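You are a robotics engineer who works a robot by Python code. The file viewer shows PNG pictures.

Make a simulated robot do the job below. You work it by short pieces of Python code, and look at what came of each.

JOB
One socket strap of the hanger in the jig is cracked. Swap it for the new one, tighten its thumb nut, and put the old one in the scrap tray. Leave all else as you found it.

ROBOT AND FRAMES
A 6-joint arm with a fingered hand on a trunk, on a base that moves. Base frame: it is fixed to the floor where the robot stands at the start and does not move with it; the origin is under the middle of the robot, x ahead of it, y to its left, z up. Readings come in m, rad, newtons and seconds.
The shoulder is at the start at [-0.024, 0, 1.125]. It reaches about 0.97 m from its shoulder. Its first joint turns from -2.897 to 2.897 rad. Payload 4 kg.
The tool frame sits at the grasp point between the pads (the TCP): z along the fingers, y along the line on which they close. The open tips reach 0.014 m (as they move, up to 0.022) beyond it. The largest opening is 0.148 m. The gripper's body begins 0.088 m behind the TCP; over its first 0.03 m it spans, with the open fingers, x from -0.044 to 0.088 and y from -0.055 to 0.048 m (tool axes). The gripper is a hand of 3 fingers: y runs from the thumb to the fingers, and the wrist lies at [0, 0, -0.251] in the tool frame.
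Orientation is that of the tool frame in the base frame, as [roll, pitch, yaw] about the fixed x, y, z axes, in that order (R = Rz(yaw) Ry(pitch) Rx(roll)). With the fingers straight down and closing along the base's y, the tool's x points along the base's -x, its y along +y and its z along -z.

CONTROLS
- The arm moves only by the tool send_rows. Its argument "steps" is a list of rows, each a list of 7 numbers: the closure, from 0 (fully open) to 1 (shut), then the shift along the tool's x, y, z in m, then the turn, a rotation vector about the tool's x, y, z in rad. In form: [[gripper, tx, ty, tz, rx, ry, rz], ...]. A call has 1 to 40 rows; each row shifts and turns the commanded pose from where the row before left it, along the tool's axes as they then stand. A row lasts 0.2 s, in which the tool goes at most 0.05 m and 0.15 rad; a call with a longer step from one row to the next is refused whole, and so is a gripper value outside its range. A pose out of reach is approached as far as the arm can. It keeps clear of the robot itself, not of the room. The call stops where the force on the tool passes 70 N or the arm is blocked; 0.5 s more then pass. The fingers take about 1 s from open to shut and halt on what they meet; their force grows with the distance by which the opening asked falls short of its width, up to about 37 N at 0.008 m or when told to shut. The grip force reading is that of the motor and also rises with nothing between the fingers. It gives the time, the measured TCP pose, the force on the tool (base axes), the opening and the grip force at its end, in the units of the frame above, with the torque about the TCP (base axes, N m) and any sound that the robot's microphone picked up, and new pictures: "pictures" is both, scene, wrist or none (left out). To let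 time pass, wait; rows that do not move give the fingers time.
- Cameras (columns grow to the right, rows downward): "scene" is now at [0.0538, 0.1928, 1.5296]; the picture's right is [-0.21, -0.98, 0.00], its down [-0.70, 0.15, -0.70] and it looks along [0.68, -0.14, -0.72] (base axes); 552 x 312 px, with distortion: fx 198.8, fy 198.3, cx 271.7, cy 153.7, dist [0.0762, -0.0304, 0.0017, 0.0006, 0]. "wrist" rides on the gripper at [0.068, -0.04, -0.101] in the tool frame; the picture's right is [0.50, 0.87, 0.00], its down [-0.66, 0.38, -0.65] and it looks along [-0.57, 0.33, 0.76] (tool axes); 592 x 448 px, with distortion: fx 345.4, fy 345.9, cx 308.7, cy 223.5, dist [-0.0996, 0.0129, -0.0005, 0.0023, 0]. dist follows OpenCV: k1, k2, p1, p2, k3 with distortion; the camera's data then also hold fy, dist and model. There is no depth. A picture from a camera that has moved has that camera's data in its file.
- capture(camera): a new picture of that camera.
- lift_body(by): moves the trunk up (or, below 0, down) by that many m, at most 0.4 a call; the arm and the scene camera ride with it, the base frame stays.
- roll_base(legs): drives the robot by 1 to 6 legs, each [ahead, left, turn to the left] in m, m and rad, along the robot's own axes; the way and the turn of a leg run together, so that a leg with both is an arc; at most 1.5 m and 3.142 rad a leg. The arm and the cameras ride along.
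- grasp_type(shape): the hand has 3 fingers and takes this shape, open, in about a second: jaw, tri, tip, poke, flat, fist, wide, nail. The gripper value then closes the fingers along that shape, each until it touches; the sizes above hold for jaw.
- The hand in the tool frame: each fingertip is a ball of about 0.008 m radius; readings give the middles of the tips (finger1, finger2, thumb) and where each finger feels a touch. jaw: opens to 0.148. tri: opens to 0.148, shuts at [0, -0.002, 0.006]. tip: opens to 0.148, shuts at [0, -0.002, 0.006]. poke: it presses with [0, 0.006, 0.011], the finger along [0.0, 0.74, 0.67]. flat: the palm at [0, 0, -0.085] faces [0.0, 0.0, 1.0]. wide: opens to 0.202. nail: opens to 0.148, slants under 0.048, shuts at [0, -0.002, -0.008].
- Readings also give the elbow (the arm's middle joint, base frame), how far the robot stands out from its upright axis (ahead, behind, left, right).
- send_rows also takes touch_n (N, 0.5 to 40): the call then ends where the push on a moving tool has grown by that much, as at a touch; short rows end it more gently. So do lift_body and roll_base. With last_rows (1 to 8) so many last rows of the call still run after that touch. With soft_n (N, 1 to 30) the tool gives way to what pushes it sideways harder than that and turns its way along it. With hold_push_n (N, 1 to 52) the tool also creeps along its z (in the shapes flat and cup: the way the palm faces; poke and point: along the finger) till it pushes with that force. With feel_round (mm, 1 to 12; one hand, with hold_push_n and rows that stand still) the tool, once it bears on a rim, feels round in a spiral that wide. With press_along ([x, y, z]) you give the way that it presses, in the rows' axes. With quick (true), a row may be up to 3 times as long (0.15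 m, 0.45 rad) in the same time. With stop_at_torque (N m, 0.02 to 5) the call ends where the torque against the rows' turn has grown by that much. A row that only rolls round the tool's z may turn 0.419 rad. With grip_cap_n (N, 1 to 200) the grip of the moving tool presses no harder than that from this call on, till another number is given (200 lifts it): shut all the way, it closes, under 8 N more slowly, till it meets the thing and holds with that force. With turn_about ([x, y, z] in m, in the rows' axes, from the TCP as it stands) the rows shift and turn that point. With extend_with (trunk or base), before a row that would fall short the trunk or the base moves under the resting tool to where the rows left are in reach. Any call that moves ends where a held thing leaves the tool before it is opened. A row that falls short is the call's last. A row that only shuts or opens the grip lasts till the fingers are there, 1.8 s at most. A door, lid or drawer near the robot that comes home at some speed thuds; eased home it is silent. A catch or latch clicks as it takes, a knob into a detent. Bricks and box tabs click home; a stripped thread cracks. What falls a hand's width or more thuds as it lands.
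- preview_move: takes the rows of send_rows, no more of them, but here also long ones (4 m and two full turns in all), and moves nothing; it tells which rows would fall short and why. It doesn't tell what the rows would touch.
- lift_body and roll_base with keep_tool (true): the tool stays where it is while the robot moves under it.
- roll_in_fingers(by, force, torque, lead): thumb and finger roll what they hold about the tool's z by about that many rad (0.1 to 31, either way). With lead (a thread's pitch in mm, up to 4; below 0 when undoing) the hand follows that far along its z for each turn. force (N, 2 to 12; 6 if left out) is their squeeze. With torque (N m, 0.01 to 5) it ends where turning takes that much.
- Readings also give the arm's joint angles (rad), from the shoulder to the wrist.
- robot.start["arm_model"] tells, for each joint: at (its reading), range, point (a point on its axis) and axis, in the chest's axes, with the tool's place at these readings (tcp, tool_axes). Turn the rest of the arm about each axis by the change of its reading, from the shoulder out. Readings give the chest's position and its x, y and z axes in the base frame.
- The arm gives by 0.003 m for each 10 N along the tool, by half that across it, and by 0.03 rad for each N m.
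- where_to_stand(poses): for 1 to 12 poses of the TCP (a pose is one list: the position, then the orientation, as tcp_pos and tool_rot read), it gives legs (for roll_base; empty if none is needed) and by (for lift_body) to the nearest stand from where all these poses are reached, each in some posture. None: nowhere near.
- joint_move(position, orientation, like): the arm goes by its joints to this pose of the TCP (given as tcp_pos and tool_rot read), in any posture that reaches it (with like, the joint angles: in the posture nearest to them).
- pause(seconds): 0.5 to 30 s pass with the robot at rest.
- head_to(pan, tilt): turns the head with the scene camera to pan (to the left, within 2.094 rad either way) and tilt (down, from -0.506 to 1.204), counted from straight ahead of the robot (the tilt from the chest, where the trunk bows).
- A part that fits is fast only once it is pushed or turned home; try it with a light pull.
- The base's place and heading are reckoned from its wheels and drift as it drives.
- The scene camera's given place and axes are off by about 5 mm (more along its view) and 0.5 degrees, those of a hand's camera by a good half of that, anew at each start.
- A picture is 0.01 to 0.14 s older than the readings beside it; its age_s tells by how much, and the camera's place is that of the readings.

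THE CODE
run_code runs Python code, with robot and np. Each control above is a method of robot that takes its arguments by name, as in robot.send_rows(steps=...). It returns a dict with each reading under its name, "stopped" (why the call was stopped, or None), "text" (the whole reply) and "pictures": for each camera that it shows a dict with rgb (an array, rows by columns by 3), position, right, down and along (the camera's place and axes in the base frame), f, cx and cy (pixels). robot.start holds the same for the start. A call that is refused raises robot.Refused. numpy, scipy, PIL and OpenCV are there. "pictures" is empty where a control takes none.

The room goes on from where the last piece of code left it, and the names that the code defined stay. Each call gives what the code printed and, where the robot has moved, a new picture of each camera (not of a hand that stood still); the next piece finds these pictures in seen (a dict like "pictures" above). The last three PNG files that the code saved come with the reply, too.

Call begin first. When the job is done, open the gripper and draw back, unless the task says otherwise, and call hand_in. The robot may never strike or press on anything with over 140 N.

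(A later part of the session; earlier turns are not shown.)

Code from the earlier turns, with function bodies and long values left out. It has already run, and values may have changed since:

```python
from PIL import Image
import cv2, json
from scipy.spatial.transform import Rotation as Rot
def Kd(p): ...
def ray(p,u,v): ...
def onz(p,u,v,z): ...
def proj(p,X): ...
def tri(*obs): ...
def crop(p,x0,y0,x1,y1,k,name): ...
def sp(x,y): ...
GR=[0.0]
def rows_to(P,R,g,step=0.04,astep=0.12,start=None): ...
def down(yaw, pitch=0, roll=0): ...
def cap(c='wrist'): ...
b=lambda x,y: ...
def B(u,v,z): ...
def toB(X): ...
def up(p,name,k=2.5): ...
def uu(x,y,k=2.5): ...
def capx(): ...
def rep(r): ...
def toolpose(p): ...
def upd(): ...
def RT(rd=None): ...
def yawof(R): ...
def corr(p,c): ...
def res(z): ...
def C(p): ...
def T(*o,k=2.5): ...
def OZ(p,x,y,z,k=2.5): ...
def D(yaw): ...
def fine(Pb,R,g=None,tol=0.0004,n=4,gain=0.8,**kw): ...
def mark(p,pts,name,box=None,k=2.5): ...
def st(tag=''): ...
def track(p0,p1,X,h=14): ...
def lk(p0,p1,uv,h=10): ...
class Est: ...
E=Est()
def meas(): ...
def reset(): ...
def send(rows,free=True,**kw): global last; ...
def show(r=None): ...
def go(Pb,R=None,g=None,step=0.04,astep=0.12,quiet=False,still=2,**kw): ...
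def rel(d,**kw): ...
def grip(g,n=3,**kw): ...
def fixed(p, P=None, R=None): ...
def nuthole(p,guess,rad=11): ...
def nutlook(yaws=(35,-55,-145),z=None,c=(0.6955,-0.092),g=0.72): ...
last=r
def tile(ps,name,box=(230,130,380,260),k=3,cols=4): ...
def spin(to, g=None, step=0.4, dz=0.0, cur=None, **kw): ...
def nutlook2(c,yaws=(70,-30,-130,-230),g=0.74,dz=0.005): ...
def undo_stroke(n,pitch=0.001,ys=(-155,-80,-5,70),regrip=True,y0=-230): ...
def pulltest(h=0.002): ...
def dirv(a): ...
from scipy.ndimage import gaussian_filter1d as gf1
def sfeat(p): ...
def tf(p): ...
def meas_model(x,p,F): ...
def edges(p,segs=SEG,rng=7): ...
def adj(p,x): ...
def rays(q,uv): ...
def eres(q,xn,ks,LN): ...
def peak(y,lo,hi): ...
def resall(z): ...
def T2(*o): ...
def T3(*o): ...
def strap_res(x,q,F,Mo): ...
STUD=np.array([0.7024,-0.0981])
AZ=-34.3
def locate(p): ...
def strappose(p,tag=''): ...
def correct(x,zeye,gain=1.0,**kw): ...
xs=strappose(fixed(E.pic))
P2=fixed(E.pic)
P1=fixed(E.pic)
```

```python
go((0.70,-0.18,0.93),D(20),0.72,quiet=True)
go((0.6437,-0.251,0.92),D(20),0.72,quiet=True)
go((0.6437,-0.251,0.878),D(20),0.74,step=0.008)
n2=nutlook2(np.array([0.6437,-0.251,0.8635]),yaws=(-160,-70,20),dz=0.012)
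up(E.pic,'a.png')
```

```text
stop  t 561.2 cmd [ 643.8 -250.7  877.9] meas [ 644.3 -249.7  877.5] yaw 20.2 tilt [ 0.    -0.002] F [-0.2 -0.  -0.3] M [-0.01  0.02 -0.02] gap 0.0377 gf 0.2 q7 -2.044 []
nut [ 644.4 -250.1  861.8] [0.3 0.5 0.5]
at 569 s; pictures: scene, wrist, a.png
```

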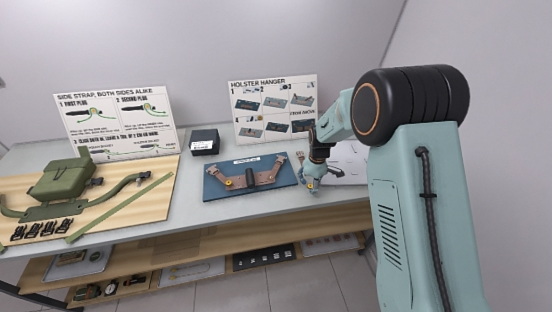

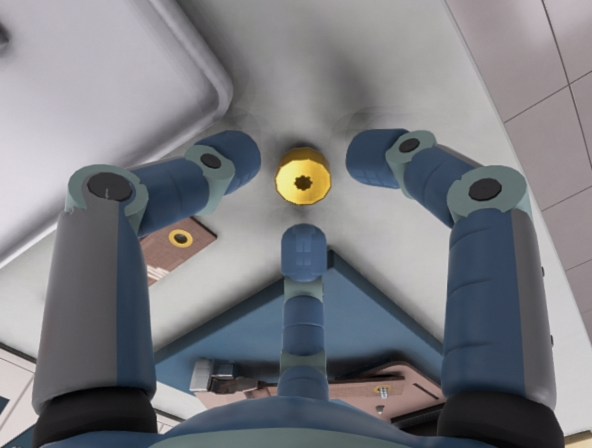

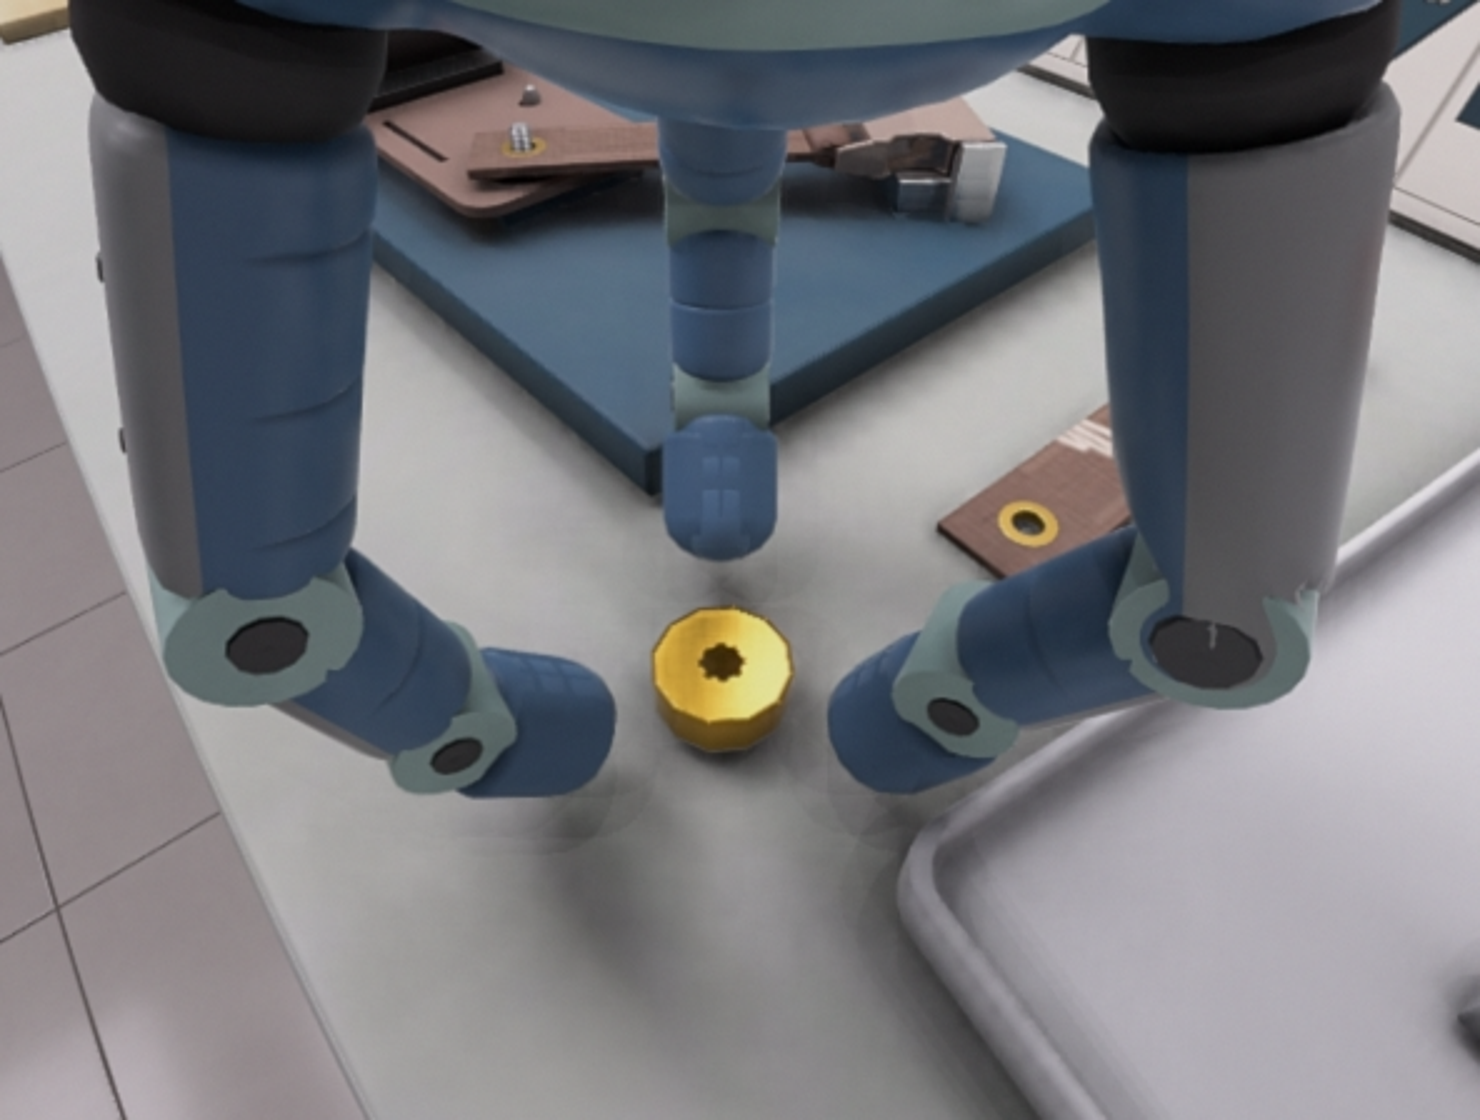

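```python
go((n2[0],n2[1],0.871),D(35),0.78,step=0.002,quiet=True)
go((n2[0],n2[1],0.863),D(35),0.78,step=0.001,touch_n=1.5,still=0);print(last.get('touch'))
rel((0,0,0.0004),free=False)
ps=[E.pic]
grip(1.0,n=5,grip_cap_n=6,free=False);print(last['fingertips'],last.get('touch'));ps.append(E.pic)
rel((0,0,0.008),step=0.002);ps.append(E.pic)
tile(ps,'a.png',cols=3,k=4)
```

```text
stop stopped in row 8: the force on the tool changed by as much as was aske t 572.3 cmd [ 644.1 -250.3  864.9] meas [ 644.1 -250.3  864.9] yaw 34.7 tilt [-0.004  0.   ] F [-0.4 -0.2  1. ] M [-0.01  0.03  0.01] gap 0.0341 gf 0.1 q7 -2.307 []
[[0.0211, 0.01, 0.0143], None, None]
stop  t 572.9 cmd [ 644.1 -250.3  865.3] meas [ 644.1 -250.2  864.9] yaw 34.7 tilt [-0.004  0.   ] F [ 0.3 -0.1  0.5] M [-0.03  0.04 -0.01] gap 0.0339 gf 0.0 q7 -2.307 []
stop  t 574.9 cmd [ 644.1 -250.3  865.3] meas [ 644.1 -250.2  864.7] yaw 34.7 tilt [-0.004  0.   ] F [0.  0.2 0.5] M [-0.01  0.01 -0.02] gap 0.0209 gf 5.4 q7 -2.307 []
[[0.0133, 0.0077, 0.0055], [-0.0165, 0.0087, 0.0053], [0.0, -0.0181, 0.0049]] [[0.0085, 0.0051, 0.0067], [-0.0118, 0.005, 0.0051], [-0.0003, -0.011, 0.0049]]
stop  t 576.4 cmd [ 644.2 -250.   872.9] meas [ 644.3 -249.8  872.6] yaw 34.8 tilt [-0.004  0.001] F [ 0.5  0.5 -0.2] M [-0.01  0.    0.01] gap 0.0209 gf 5.6 q7 -2.307 []
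at 576 s; pictures: scene, wrist, a.png
```

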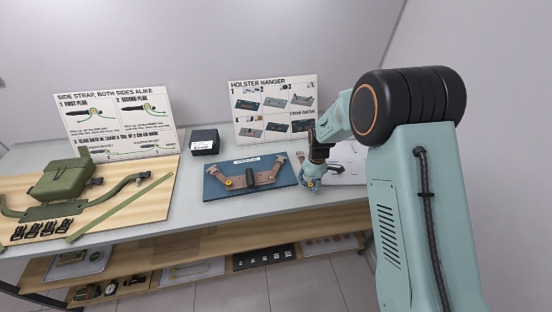

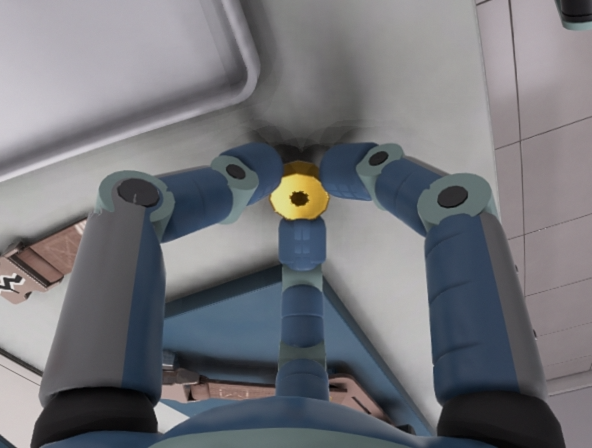

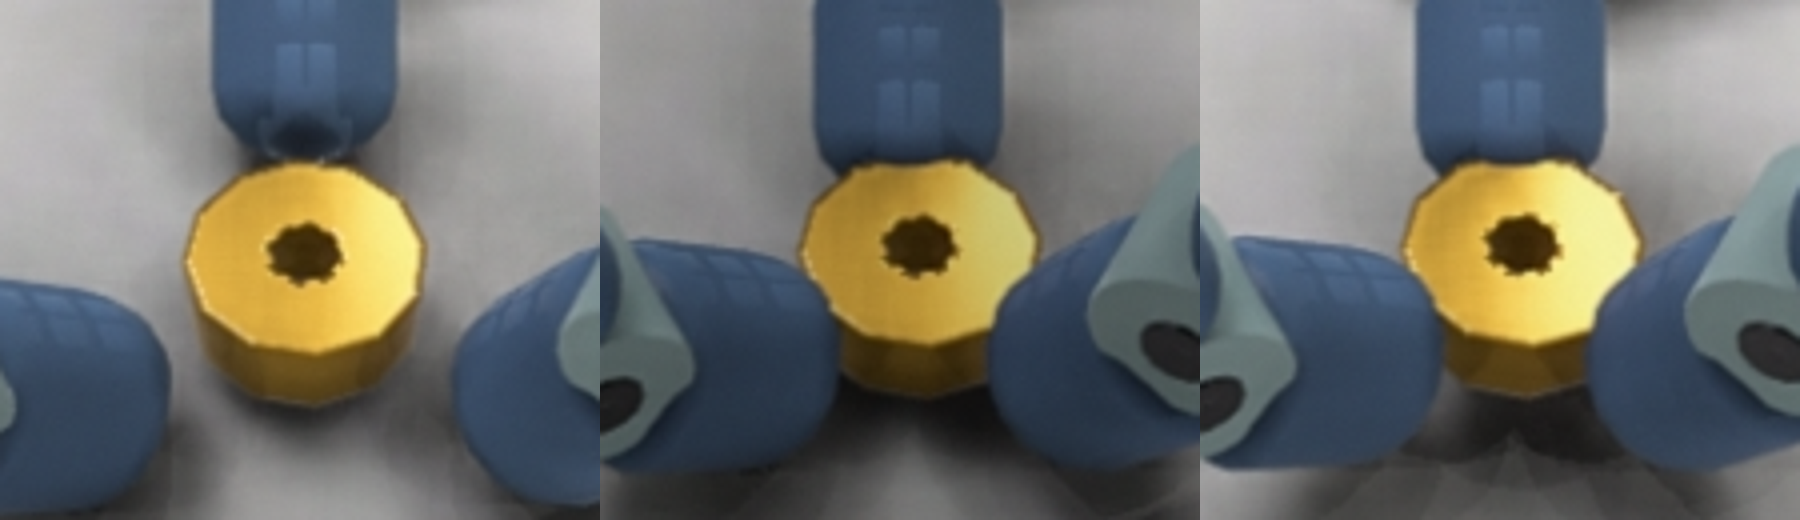

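```python
rel((0,0,0.05),step=0.01,quiet=True)
go((0.7024,-0.0981,0.925),D(60),step=0.015,astep=0.06,quiet=True)
go((0.7024,-0.0981,0.914),D(60),step=0.004)
def nutfit(p,guess=None,ret=False):
    # fit the top 12-gon's outline and the hole, in the tool frame
    q=C(p);h=nuthole(p,guess or (301,198))
    im=p['rgb'].astype(float);ye=(im[...,0]+im[...,1])/2-im[...,2]
    # width along the row a little nearer than the hole
    ws=[]
    for dv in (-1,0,1,2):
        v=int(round(h[1]))+dv;pr=gf1(ye[v],0.8,order=1)
        ws.append((peak(pr,int(h[0])-36,int(h[0])-22),peak(-pr,int(h[0])+22,int(h[0])+36)))
    ws=np.array(ws);return h,ws.mean(0),np.diff(ws).mean()
p=fixed(E.pic);print(nutfit(p));q,dx,rms=locate(p);print(dx*1000,rms)
HN=p
a=np.array(Image.fromarray(p['rgb'][120:250,240:370]).resize((1040,1040),Image.BICUBIC))
for X in ((*STUD,0.8879),(*STUD,0.882)):
    u,v=proj(q,B(*X))[0];cv2.drawMarker(a,(int((u-240+.5)*8),int((v-120+.5)*8)),(0,255,0),cv2.MARKER_CROSS,14,1)
Image.fromarray(a).save('a.png')
h=nuthole(p,(301,198))
for dz in (0.002,0.003,0.004): print(dz,toB(onz(q,*h,toB(E.P)[2]+dx[2]-dz))*1000)
```

```text
stop  t 582.0 cmd [701.9 -98.1 914. ] meas [700.2 -97.9 914.1] yaw 60.1 tilt [0.005 0.001] F [-0.1 -0.1 -0.1] M [ 0.    0.04 -0.01] gap 0.021 gf 5.8 q7 -2.429 []
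((np.float64(298.16553673669836), np.float64(199.06428223494558)), array([269.5183, 329.6312]), np.float64(60.11289212884677))
[-2.2956 -2.2745  0.83    7.4982 -2.5217  0.2148] 0.06316587954494104
0.002 [702.2852 -97.9413 912.8467]
0.003 [702.3243 -97.174  911.8467]
0.004 [702.3634 -96.4068 910.8467]
at 582 s; pictures: scene, wrist, a.png
```

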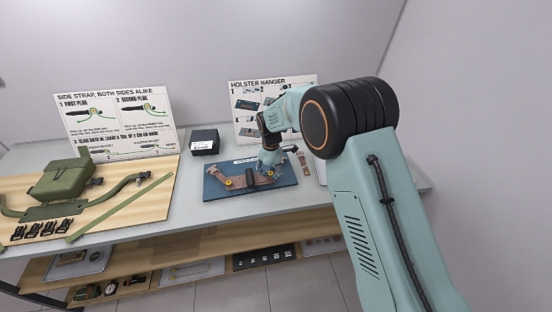

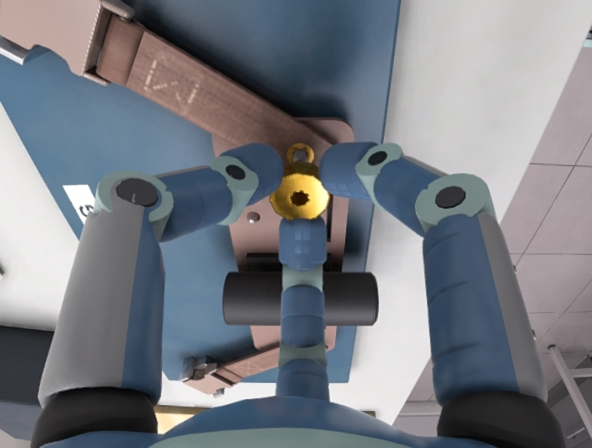

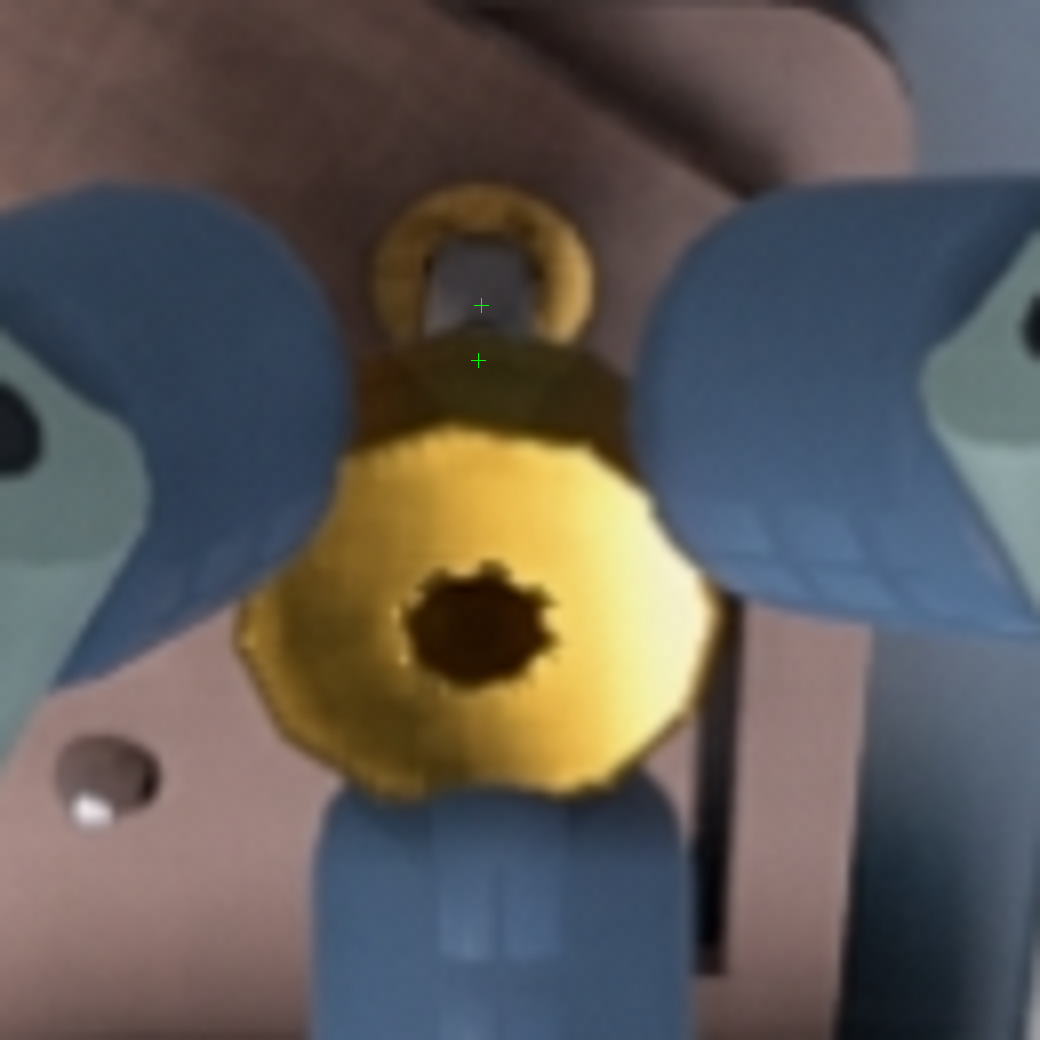

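```python
rel((0.0001,-0.0012,-0.007),step=0.002);ps=[E.pic]
r=rel((0,0,-0.010),step=0.0006,touch_n=1.5,still=0,free=False);ps.append(E.pic)
print(last['fingertips'],last.get('touch'))
print([nutfit(p) for p in ps])
tile([HN]+ps,'a.png',cols=3,k=4)
```

```text
stop  t 583.3 cmd [701.8 -99.3 907.1] meas [701.3 -99.2 907.6] yaw 60.0 tilt [0.004 0.001] F [-0.  -0.5 -0.7] M [ 0.02  0.03 -0.01] gap 0.021 gf 5.6 q7 -2.431 []
stop stopped in row 12: the force on the tool changed by as much as was ask t 586.3 cmd [701.3 -99.8 901.8] meas [701.3 -99.8 901.8] yaw 60.0 tilt [0.004 0.002] F [ 1.2 -0.7  0. ] M [-0.02  0.03  0.  ] gap 0.0206 gf 6.0 q7 -2.433 []
[[0.014, 0.0079, 0.0061], [-0.0164, 0.0093, 0.0048], [-0.0007, -0.0182, 0.0053]] [[0.0094, 0.0052, 0.0065], [-0.0115, 0.0052, 0.0051], [-0.0002, -0.0121, 0.0054]]
[((np.float64(297.7249316506404), np.float64(198.80853878307343)), array([268.96  , 328.9389]), np.float64(59.97886590596889)), ((np.float64(298.3966416592842), np.float64(197.86400609593667)), array([269.1365, 329.1905]), np.float64(60.053958896090904))]
at 586 s; pictures: scene, wrist, a.png
```

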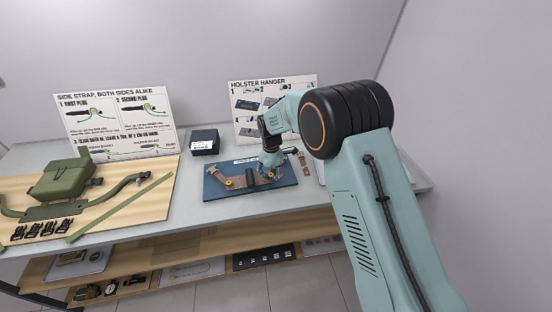

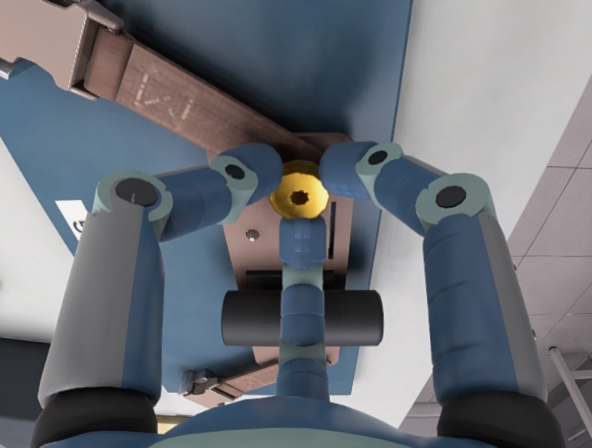

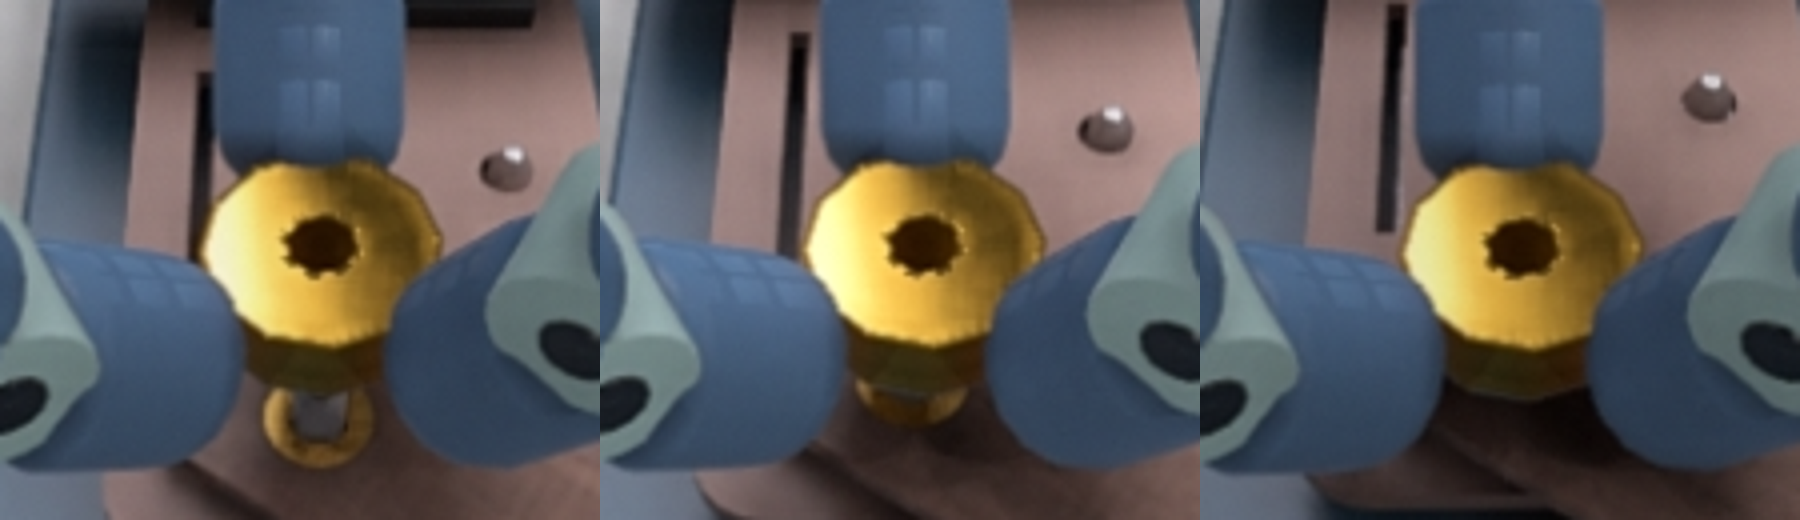

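```python
rel((0.0007,-0.0002,0),free=False,still=4)
ps=[E.pic]
for i in range(4):
    r=rel((0,0,-0.0007),step=0.0007,free=False,still=4);ps.append(E.pic)
    if toB(r['mean force'])[2]>1.5: break
print([np.round(nutfit(p)[0],1) for p in ps])
tile(ps,'a.png',cols=3,k=4)
```

```text
stop  t 587.3 cmd [ 702.  -100.   901.8] meas [702.2 -99.8 902.4] yaw 60.0 tilt [ 0.004 -0.   ] F [-0.9  0.2 -0.1] M [-0.04  0.01  0.  ] gap 0.0209 gf 6.1 q7 -2.435 []
stop  t 588.6 cmd [ 702.  -100.   901.1] meas [702.2 -99.8 902. ] yaw 60.0 tilt [ 0.004 -0.   ] F [-0.5  0.2  2. ] M [ 0.01  0.02 -0.02] gap 0.0212 gf 6.2 q7 -2.433 []
[array([299., 198.]), array([298.7, 198.4])]
at 589 s; pictures: scene, wrist, a.png
```

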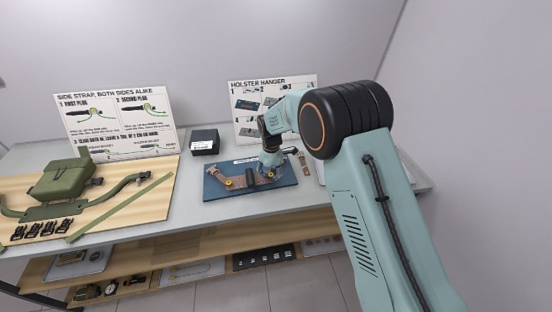

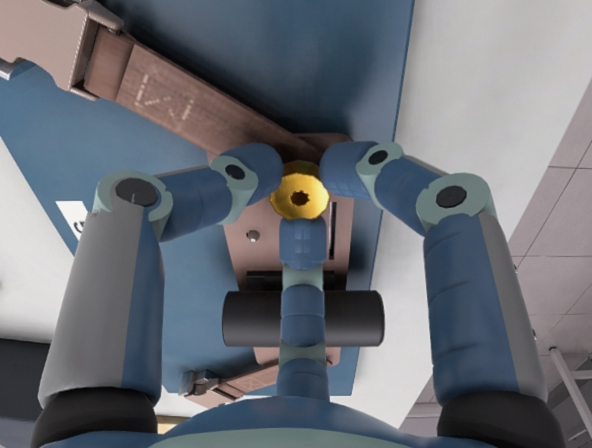

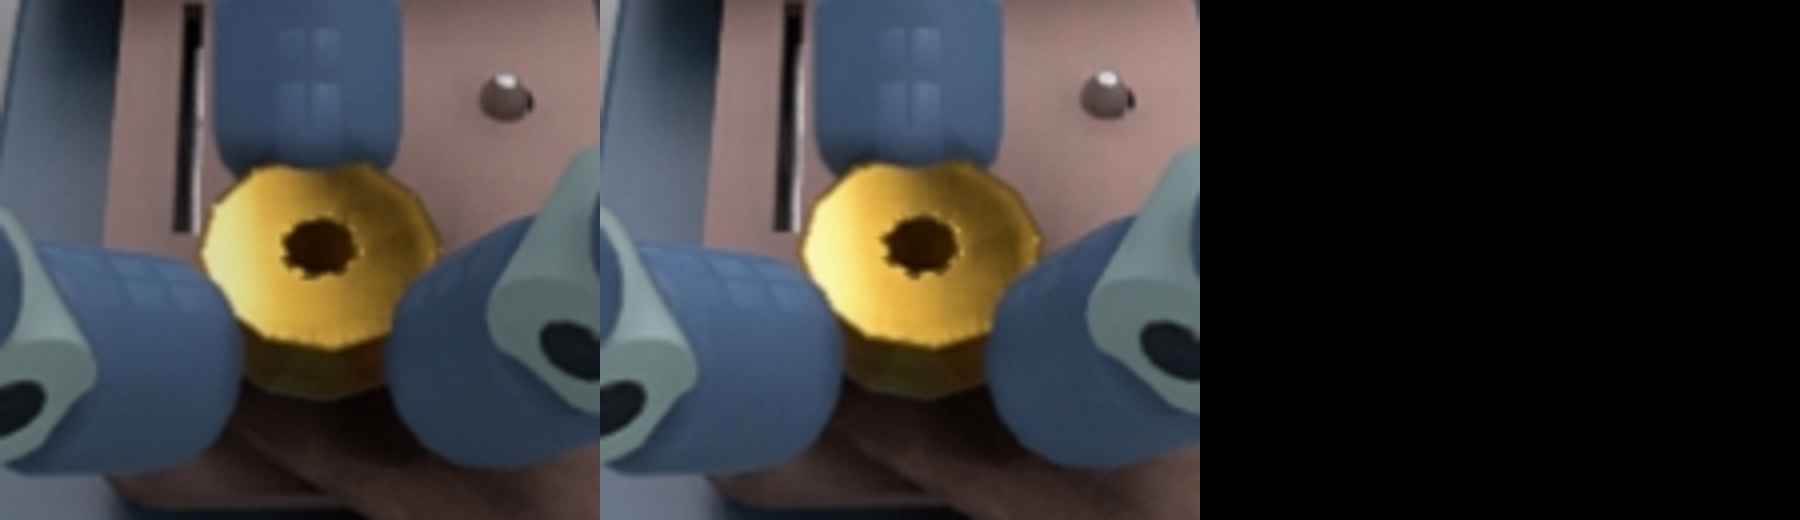

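```python
def screw(deg,c=(0,0),pitch=0.001,astep=0.12,extra=0.0,**kw):
    a=np.radians(deg);n=int(np.ceil(abs(a)/astep));da=a/n
    cc=np.array([c[0],c[1],0.]);t=cc-Rot.from_euler('z',da).apply(cc)
    t[2]=pitch*da/(2*np.pi)+extra/n
    kw.setdefault('free',False)
    return send([[GR[0],*map(float,t),0,0,float(da)]]*n+[[GR[0],0,0,0,0,0,0]]*3,**kw)
ps=[];TIN=[0]
for i in range(6):
    r=screw(50,c=(-0.0013,-0.001));show();ps.append(E.pic);TIN[0]+=50
    F=toB(r['mean force'])
    if r['stopped'] or abs(r['moment'][2])>0.12 or np.linalg.norm(F[:2])>5: break
print([np.round(nutfit(p)[0],1) for p in ps])
tile(ps,'a.png',cols=3,k=4)
```

```text
stop  t 590.9 cmd [702.1 -98.6 900.9] meas [703.2 -98.4 901.5] yaw 10.3 tilt [ 0.004 -0.004] F [-0.   0.2 -0.2] M [ 0.01 -0.    0.03] gap 0.0217 gf 5.5 q7 -1.555 []
stop  t 593.2 cmd [703.2 -97.8 900.8] meas [704.  -97.1 901.4] yaw -40.0 tilt [ 0.001 -0.001] F [0.2 0.1 1.9] M [0.01 0.04 0.  ] gap 0.0208 gf 5.7 q7 -0.681 []
stop  t 595.5 cmd [704.5 -98.1 900.6] meas [705.5 -97.5 901.9] yaw -89.6 tilt [ 0.002 -0.003] F [-0.   0.1  0.3] M [-0.01  0.01  0.01] gap 0.0212 gf 6.2 q7 0.19 []
stop  t 597.8 cmd [705.2 -99.3 900.5] meas [704.9 -99.  901. ] yaw -139.8 tilt [ 0.004 -0.004] F [ 0.6 -0.3  1.1] M [ 0.03 -0.01  0.03] gap 0.0221 gf 5.9 q7 1.065 []
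stop  t 600.1 cmd [ 704.6 -100.6  900.4] meas [704.3 -99.7 900.6] yaw -189.6 tilt [ 0.002 -0.002] F [-0.5 -0.4 -0.1] M [-0.   -0.01  0.  ] gap 0.0225 gf 6.2 q7 1.927 []
stop  t 602.4 cmd [ 703.3 -101.   900.2] meas [ 703.5 -101.   901.7] yaw 120.2 tilt [ 0.003 -0.006] F [-0.5 -1.6  0. ] M [ 0.    0.04 -0.01] gap 0.0225 gf 5.8 q7 2.806 []
[array([298.9, 197.8]), array([299.3, 197.6]), array([297.4, 197.2]), array([297.9, 198.1]), array([298.2, 198.2]), array([299.2, 198.1])]
at 602 s; pictures: scene, wrist, a.png
```

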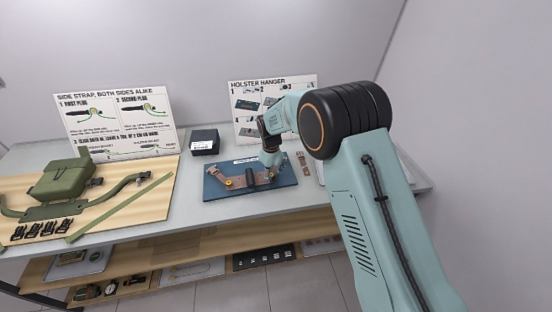

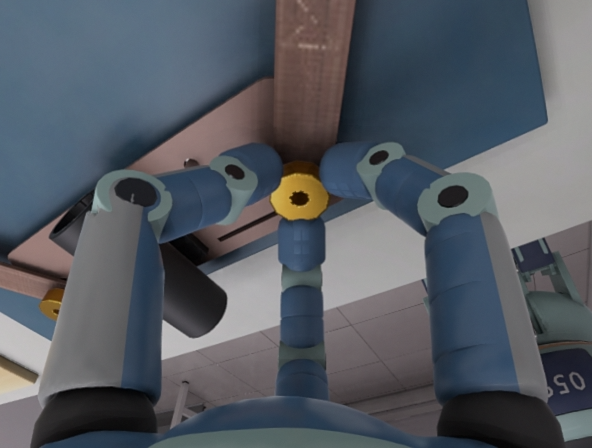

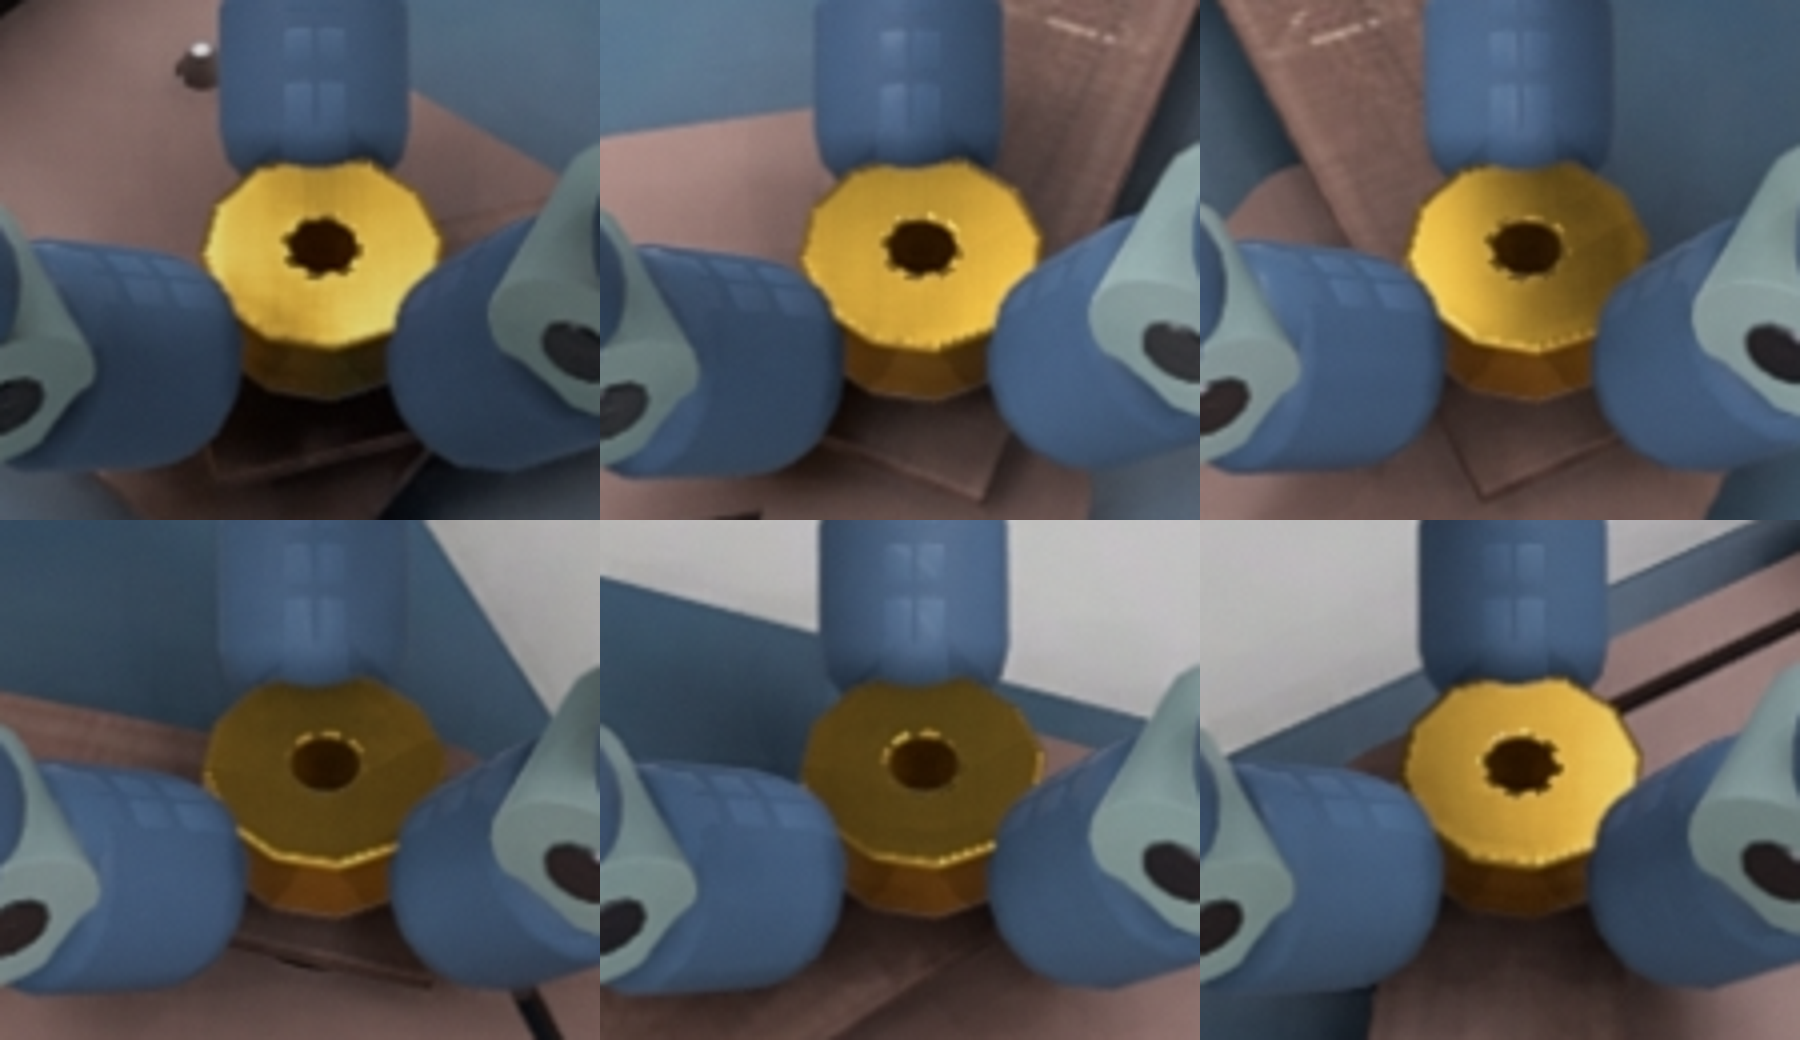

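```python
p0=E.pic
rel((0,0,0.003),step=0.0007,free=False);p1=E.pic
print(robot.pause(seconds=2)['mean force'])
uv=[(312,45),(272,80),(220,240),(299,198),(545,122),(55,303)]
print('stitch,platecorner,slot,nut,jigcorner,leftnut',lk(p0,p1,uv).round(1).tolist())
q=fixed(p0);q1=dict(q);q1['position']=q['position']+[0,0,0.003]
print('if static',[(proj(C(q1),onz(C(q),*w,z))[0]-w).round(1).tolist() for w,z in zip(uv,(.881,.877,.877,.898,.8646,.894))])
tile([p0,p1],'a.png',box=(150,20,400,290),k=3.4,cols=2)
```

```text
stop  t 604.0 cmd [ 703.3 -101.   903.2] meas [703.7 -99.8 903.6] yaw 120.2 tilt [ 0.004 -0.006] F [-0.4 -1.5 -1. ] M [0.   0.   0.01] gap 0.0215 gf 5.8 q7 2.808 []
[0.21, -1.79, -1.08]
stitch,platecorner,slot,nut,jigcorner,leftnut [[1.2000000476837158, -2.4000000953674316], [1.2000000476837158, -2.200000047683716], [0.6000000238418579, -2.0999999046325684], [0.6000000238418579, -1.2000000476837158], [-2.9000000953674316, -3.299999952316284], [1.2999999523162842, -4.199999809265137]]
if static [[-0.1, -2.0], [0.6, -2.5], [1.0, -3.9], [0.1, -4.4], [-3.4, -2.8], [2.5, -4.1]]
at 606 s; pictures: scene, wrist, a.png
```

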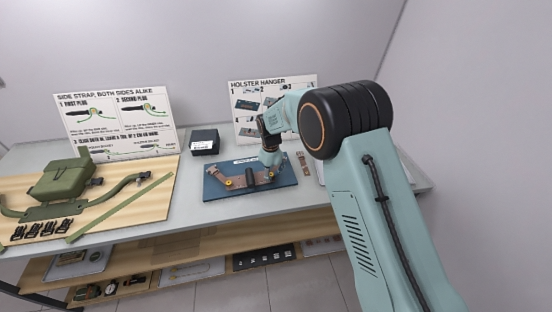

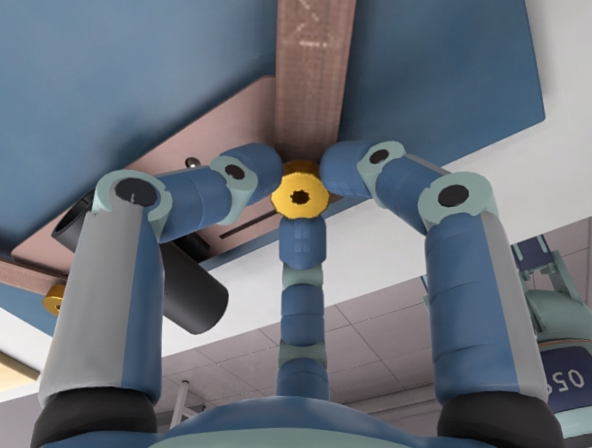

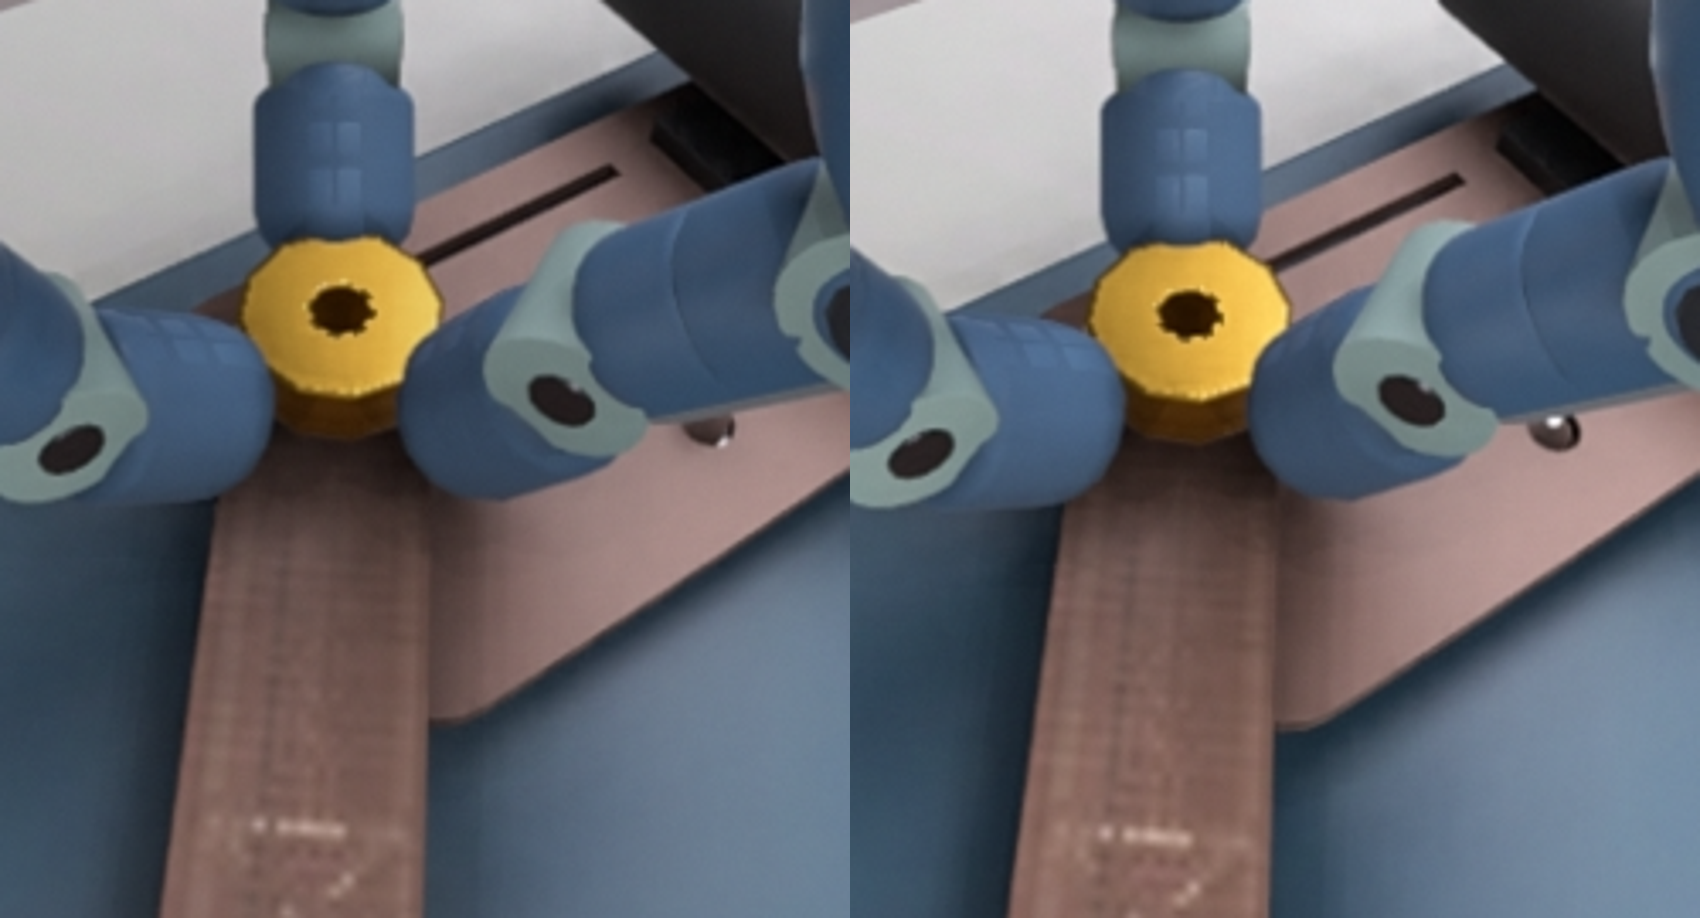

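```python
rel((0,-0.0003,-0.003),step=0.0007,free=False)
def inhand(ztop):
    p=E.pic;h=nuthole(p,(303,197));P,R=toolpose(p)
    X=onz(C(fixed(p)),*h,ztop);return R.inv().apply(X-E.P)[:2],h
def do_stroke(n,total=300,seg=75,cap_=6,lim=0.1,zoff=0.002):
    go((n[0],n[1],max(n[2]+zoff,0.8973)),D(70),0.78,step=0.001,touch_n=3,quiet=True)
    send([[1,0,0,0,0,0,0]]*5,grip_cap_n=cap_,free=False)
    c,h=inhand(n[2]);print('in hand',c*1000,np.round(h,1));c=np.clip(c,-0.0015,0.0015)*0.8
    ps=[E.pic]
    for i in range(int(total/seg)):
        r=screw(seg,c=c);show();ps.append(E.pic);TIN[0]+=seg
        if r['stopped'] or abs(r['moment'][2])>lim or np.linalg.norm(toB(r['mean force'])[:2])>5.5 or r['finger_gap']<0.013: return ps,False
    return ps,True
n1=np.array([0.7033,-0.0993,0.898]);allp=[]
for k in range(2):
    n1=nutlook2(n1,yaws=(-230,-130,-30,70),dz=0.003);print('turned in',TIN)
    ps,ok=do_stroke(n1);allp+=ps;n1[2]-=0.0008
    if not ok: break
tile(allp,'a.png',cols=5,k=2.4)
```

```text
stop  t 607.6 cmd [ 703.3 -101.3  900.2] meas [703.9 -99.9 901. ] yaw 120.2 tilt [ 0.003 -0.006] F [-0.3  0.1 -0.2] M [ 0.01 -0.    0.03] gap 0.0219 gf 6.2 q7 2.805 []
nut [704.4 -99.  898.7] [0.5 1.1 0.2 1. ]
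turned in [300]
in hand [-0.7363 -0.4974] [301.9 197.5]
stop  t 622.9 cmd [704.2 -98.2 900.4] meas [703.6 -97.6 901.1] yaw -5.1 tilt [-0.001 -0.   ] F [-0.2 -0.4 -0. ] M [ 0.04 -0.02  0.07] gap 0.0198 gf 5.9 q7 -1.292 []
stop  t 625.8 cmd [705.1 -98.  900.2] meas [705.  -97.8 900.2] yaw -80.2 tilt [-0.003 -0.003] F [-1.1 -3.4  0. ] M [-0.06  0.02  0.  ] gap 0.0195 gf 5.9 q7 0.019 []
stop  t 628.7 cmd [705.5 -98.7 900. ] meas [705.5 -99.4 899.5] yaw -155.4 tilt [-0.008 -0.002] F [-2.9 -0.8  0.1] M [-0.03  0.01  0.01] gap 0.0192 gf 5.8 q7 1.328 []
stop  t 631.6 cmd [704.9 -99.3 899.8] meas [705.  -99.4 899.8] yaw 129.7 tilt [-0.004 -0.005] F [-2.8  0.6  0.2] M [0.   0.01 0.04] gap 0.0189 gf 6.1 q7 2.639 []
nut [705.1 -98.8 898.3] [0.2 0.9 0.3 1. ]
turned in [600]
in hand [-0.3552 -1.0798] [301.  195.9]
stop  t 646.5 cmd [705.8 -98.  900.1] meas [705.2 -98.5 899.6] yaw -5.1 tilt [-0.004 -0.001] F [-2.8 -0.3  0.4] M [0.04 0.04 0.03] gap 0.0201 gf 6.3 q7 -1.295 []
stop  t 649.5 cmd [706.8 -98.5 899.9] meas [706.1 -98.6 899.7] yaw -80.2 tilt [-0.005 -0.006] F [-4.1  1.2  0.2] M [0.01 0.04 0.01] gap 0.0194 gf 6.3 q7 0.023 []
stop  t 652.4 cmd [706.6 -99.6 899.7] meas [ 705.9 -100.9  899.6] yaw -155.3 tilt [ 0.004 -0.005] F [-1.6  0.3 -0.3] M [-0.05  0.01  0.01] gap 0.0209 gf 6.0 q7 1.328 []
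stop  t 655.3 cmd [705.5 -99.7 899.5] meas [ 705.3 -101.6  899.9] yaw 129.9 tilt [-0.001 -0.002] F [-0.5  0.1  0.1] M [0.   0.05 0.03] gap 0.0204 gf 6.3 q7 2.632 []
at 655 s; pictures: scene, wrist, a.png
```

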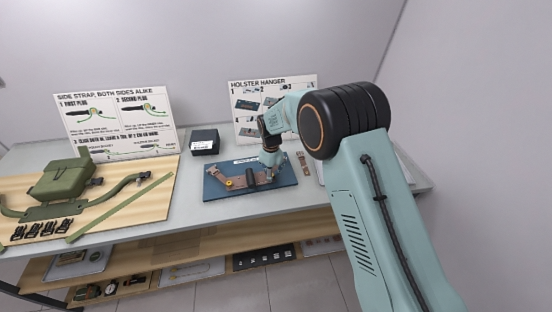

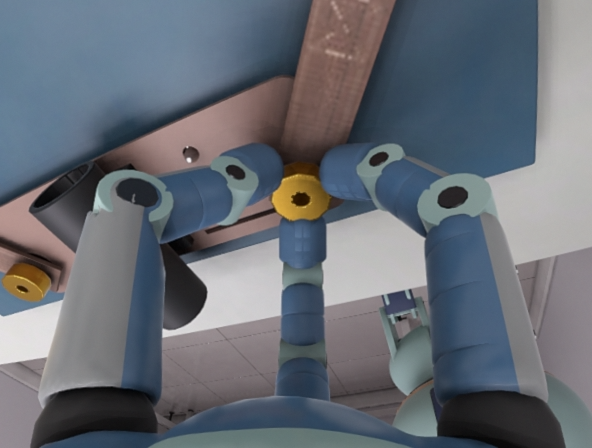

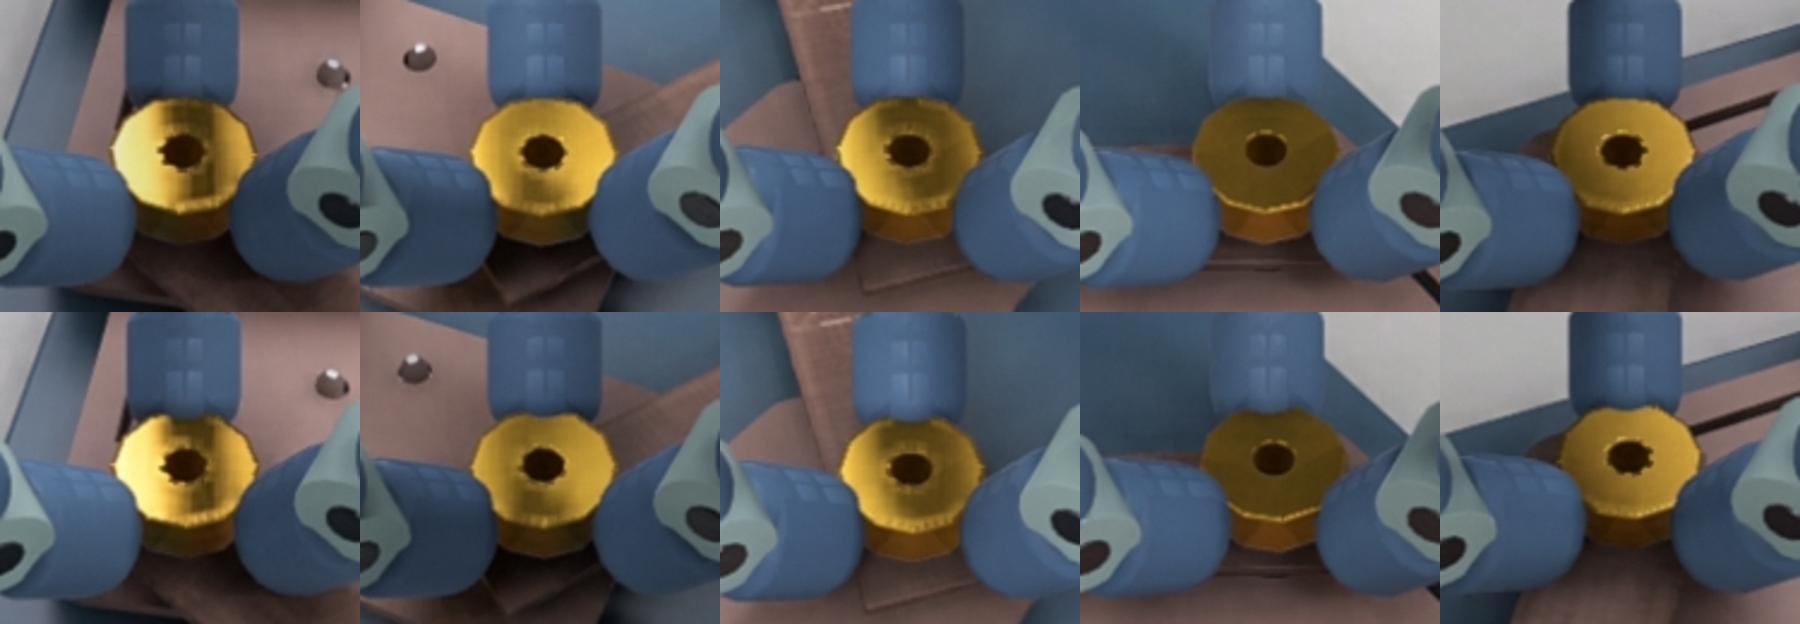

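```python
allp=[]
for k in range(2):
    n1=nutlook2(n1,yaws=(-230,-130,-30,70),dz=0.004);print('turned in',TIN)
    n1[0]=np.clip(n1[0]-0.0007,0.7025,0.7045)
    ps,ok=do_stroke(n1);allp+=ps;n1[2]-=0.0008
    if not ok: break
tile(allp,'a.png',cols=5,k=2.4)
```

```text
nut [704.6 -99.1 897.3] [0.7 0.9 0.7 0.8]
turned in [900]
in hand [-0.3328 -0.8626] [301.6 196.5]
stop  t 670.9 cmd [704.4 -98.4 898.8] meas [705.8 -99.  898.1] yaw -5.1 tilt [0.005 0.   ] F [-2.2  0.5 -0. ] M [ 0.02 -0.01  0.01] gap 0.0186 gf 6.0 q7 -1.293 []
stop  t 673.8 cmd [705.2 -98.7 898.6] meas [706.6 -99.3 898.9] yaw -79.9 tilt [ 0.003 -0.002] F [-0.3  0.2 -0.2] M [0.01 0.01 0.05] gap 0.0185 gf 3.9 q7 0.014 []
stop  t 676.7 cmd [705.1 -99.6 898.4] meas [ 706.2 -100.2  899.5] yaw -155.0 tilt [-0.003  0.005] F [-1.6  0.1  0. ] M [0.   0.04 0.02] gap 0.0182 gf 4.3 q7 1.312 []
stop  t 679.6 cmd [704.2 -99.7 898.2] meas [ 703.8 -100.4  897.7] yaw 129.7 tilt [-0.003  0.001] F [-0.4 -0.4  0.2] M [0.01 0.04 0.02] gap 0.0183 gf 3.9 q7 2.63 []
nut [704.9 -99.9 896.1] [0.5 0.5 0.8 0.5]
turned in [1200]
in hand [-0.4188 -1.2909] [300.5 195.8]
stop  t 695.0 cmd [704.8 -98.8 898. ] meas [703.9 -98.3 897.5] yaw -5.2 tilt [-0.003 -0.003] F [-0.6 -0.5  0.2] M [-0.02 -0.    0.01] gap 0.0193 gf 4.4 q7 -1.292 []
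stop  t 698.3 cmd [706.  -99.4 897.8] meas [ 706.3 -100.4  897.9] yaw -80.1 tilt [-0.003  0.001] F [-2.2  0.9 -0. ] M [0.01 0.02 0.03] gap 0.02 gf 5.9 q7 0.01 []
stop  t 701.2 cmd [ 705.8 -100.7  897.6] meas [ 705.7 -101.4  897.8] yaw -155.3 tilt [-0.003  0.001] F [-0.6  2.6 -0.2] M [ 0.05 -0.02  0.02] gap 0.0191 gf 6.2 q7 1.318 []
stop  t 704.1 cmd [ 704.5 -100.8  897.3] meas [ 704.9 -100.7  898.1] yaw 129.9 tilt [-0.001  0.003] F [-0.   0.7  0.7] M [0.01 0.02 0.04] gap 0.0191 gf 4.0 q7 2.625 []
at 704 s; pictures: scene, wrist, a.png
```

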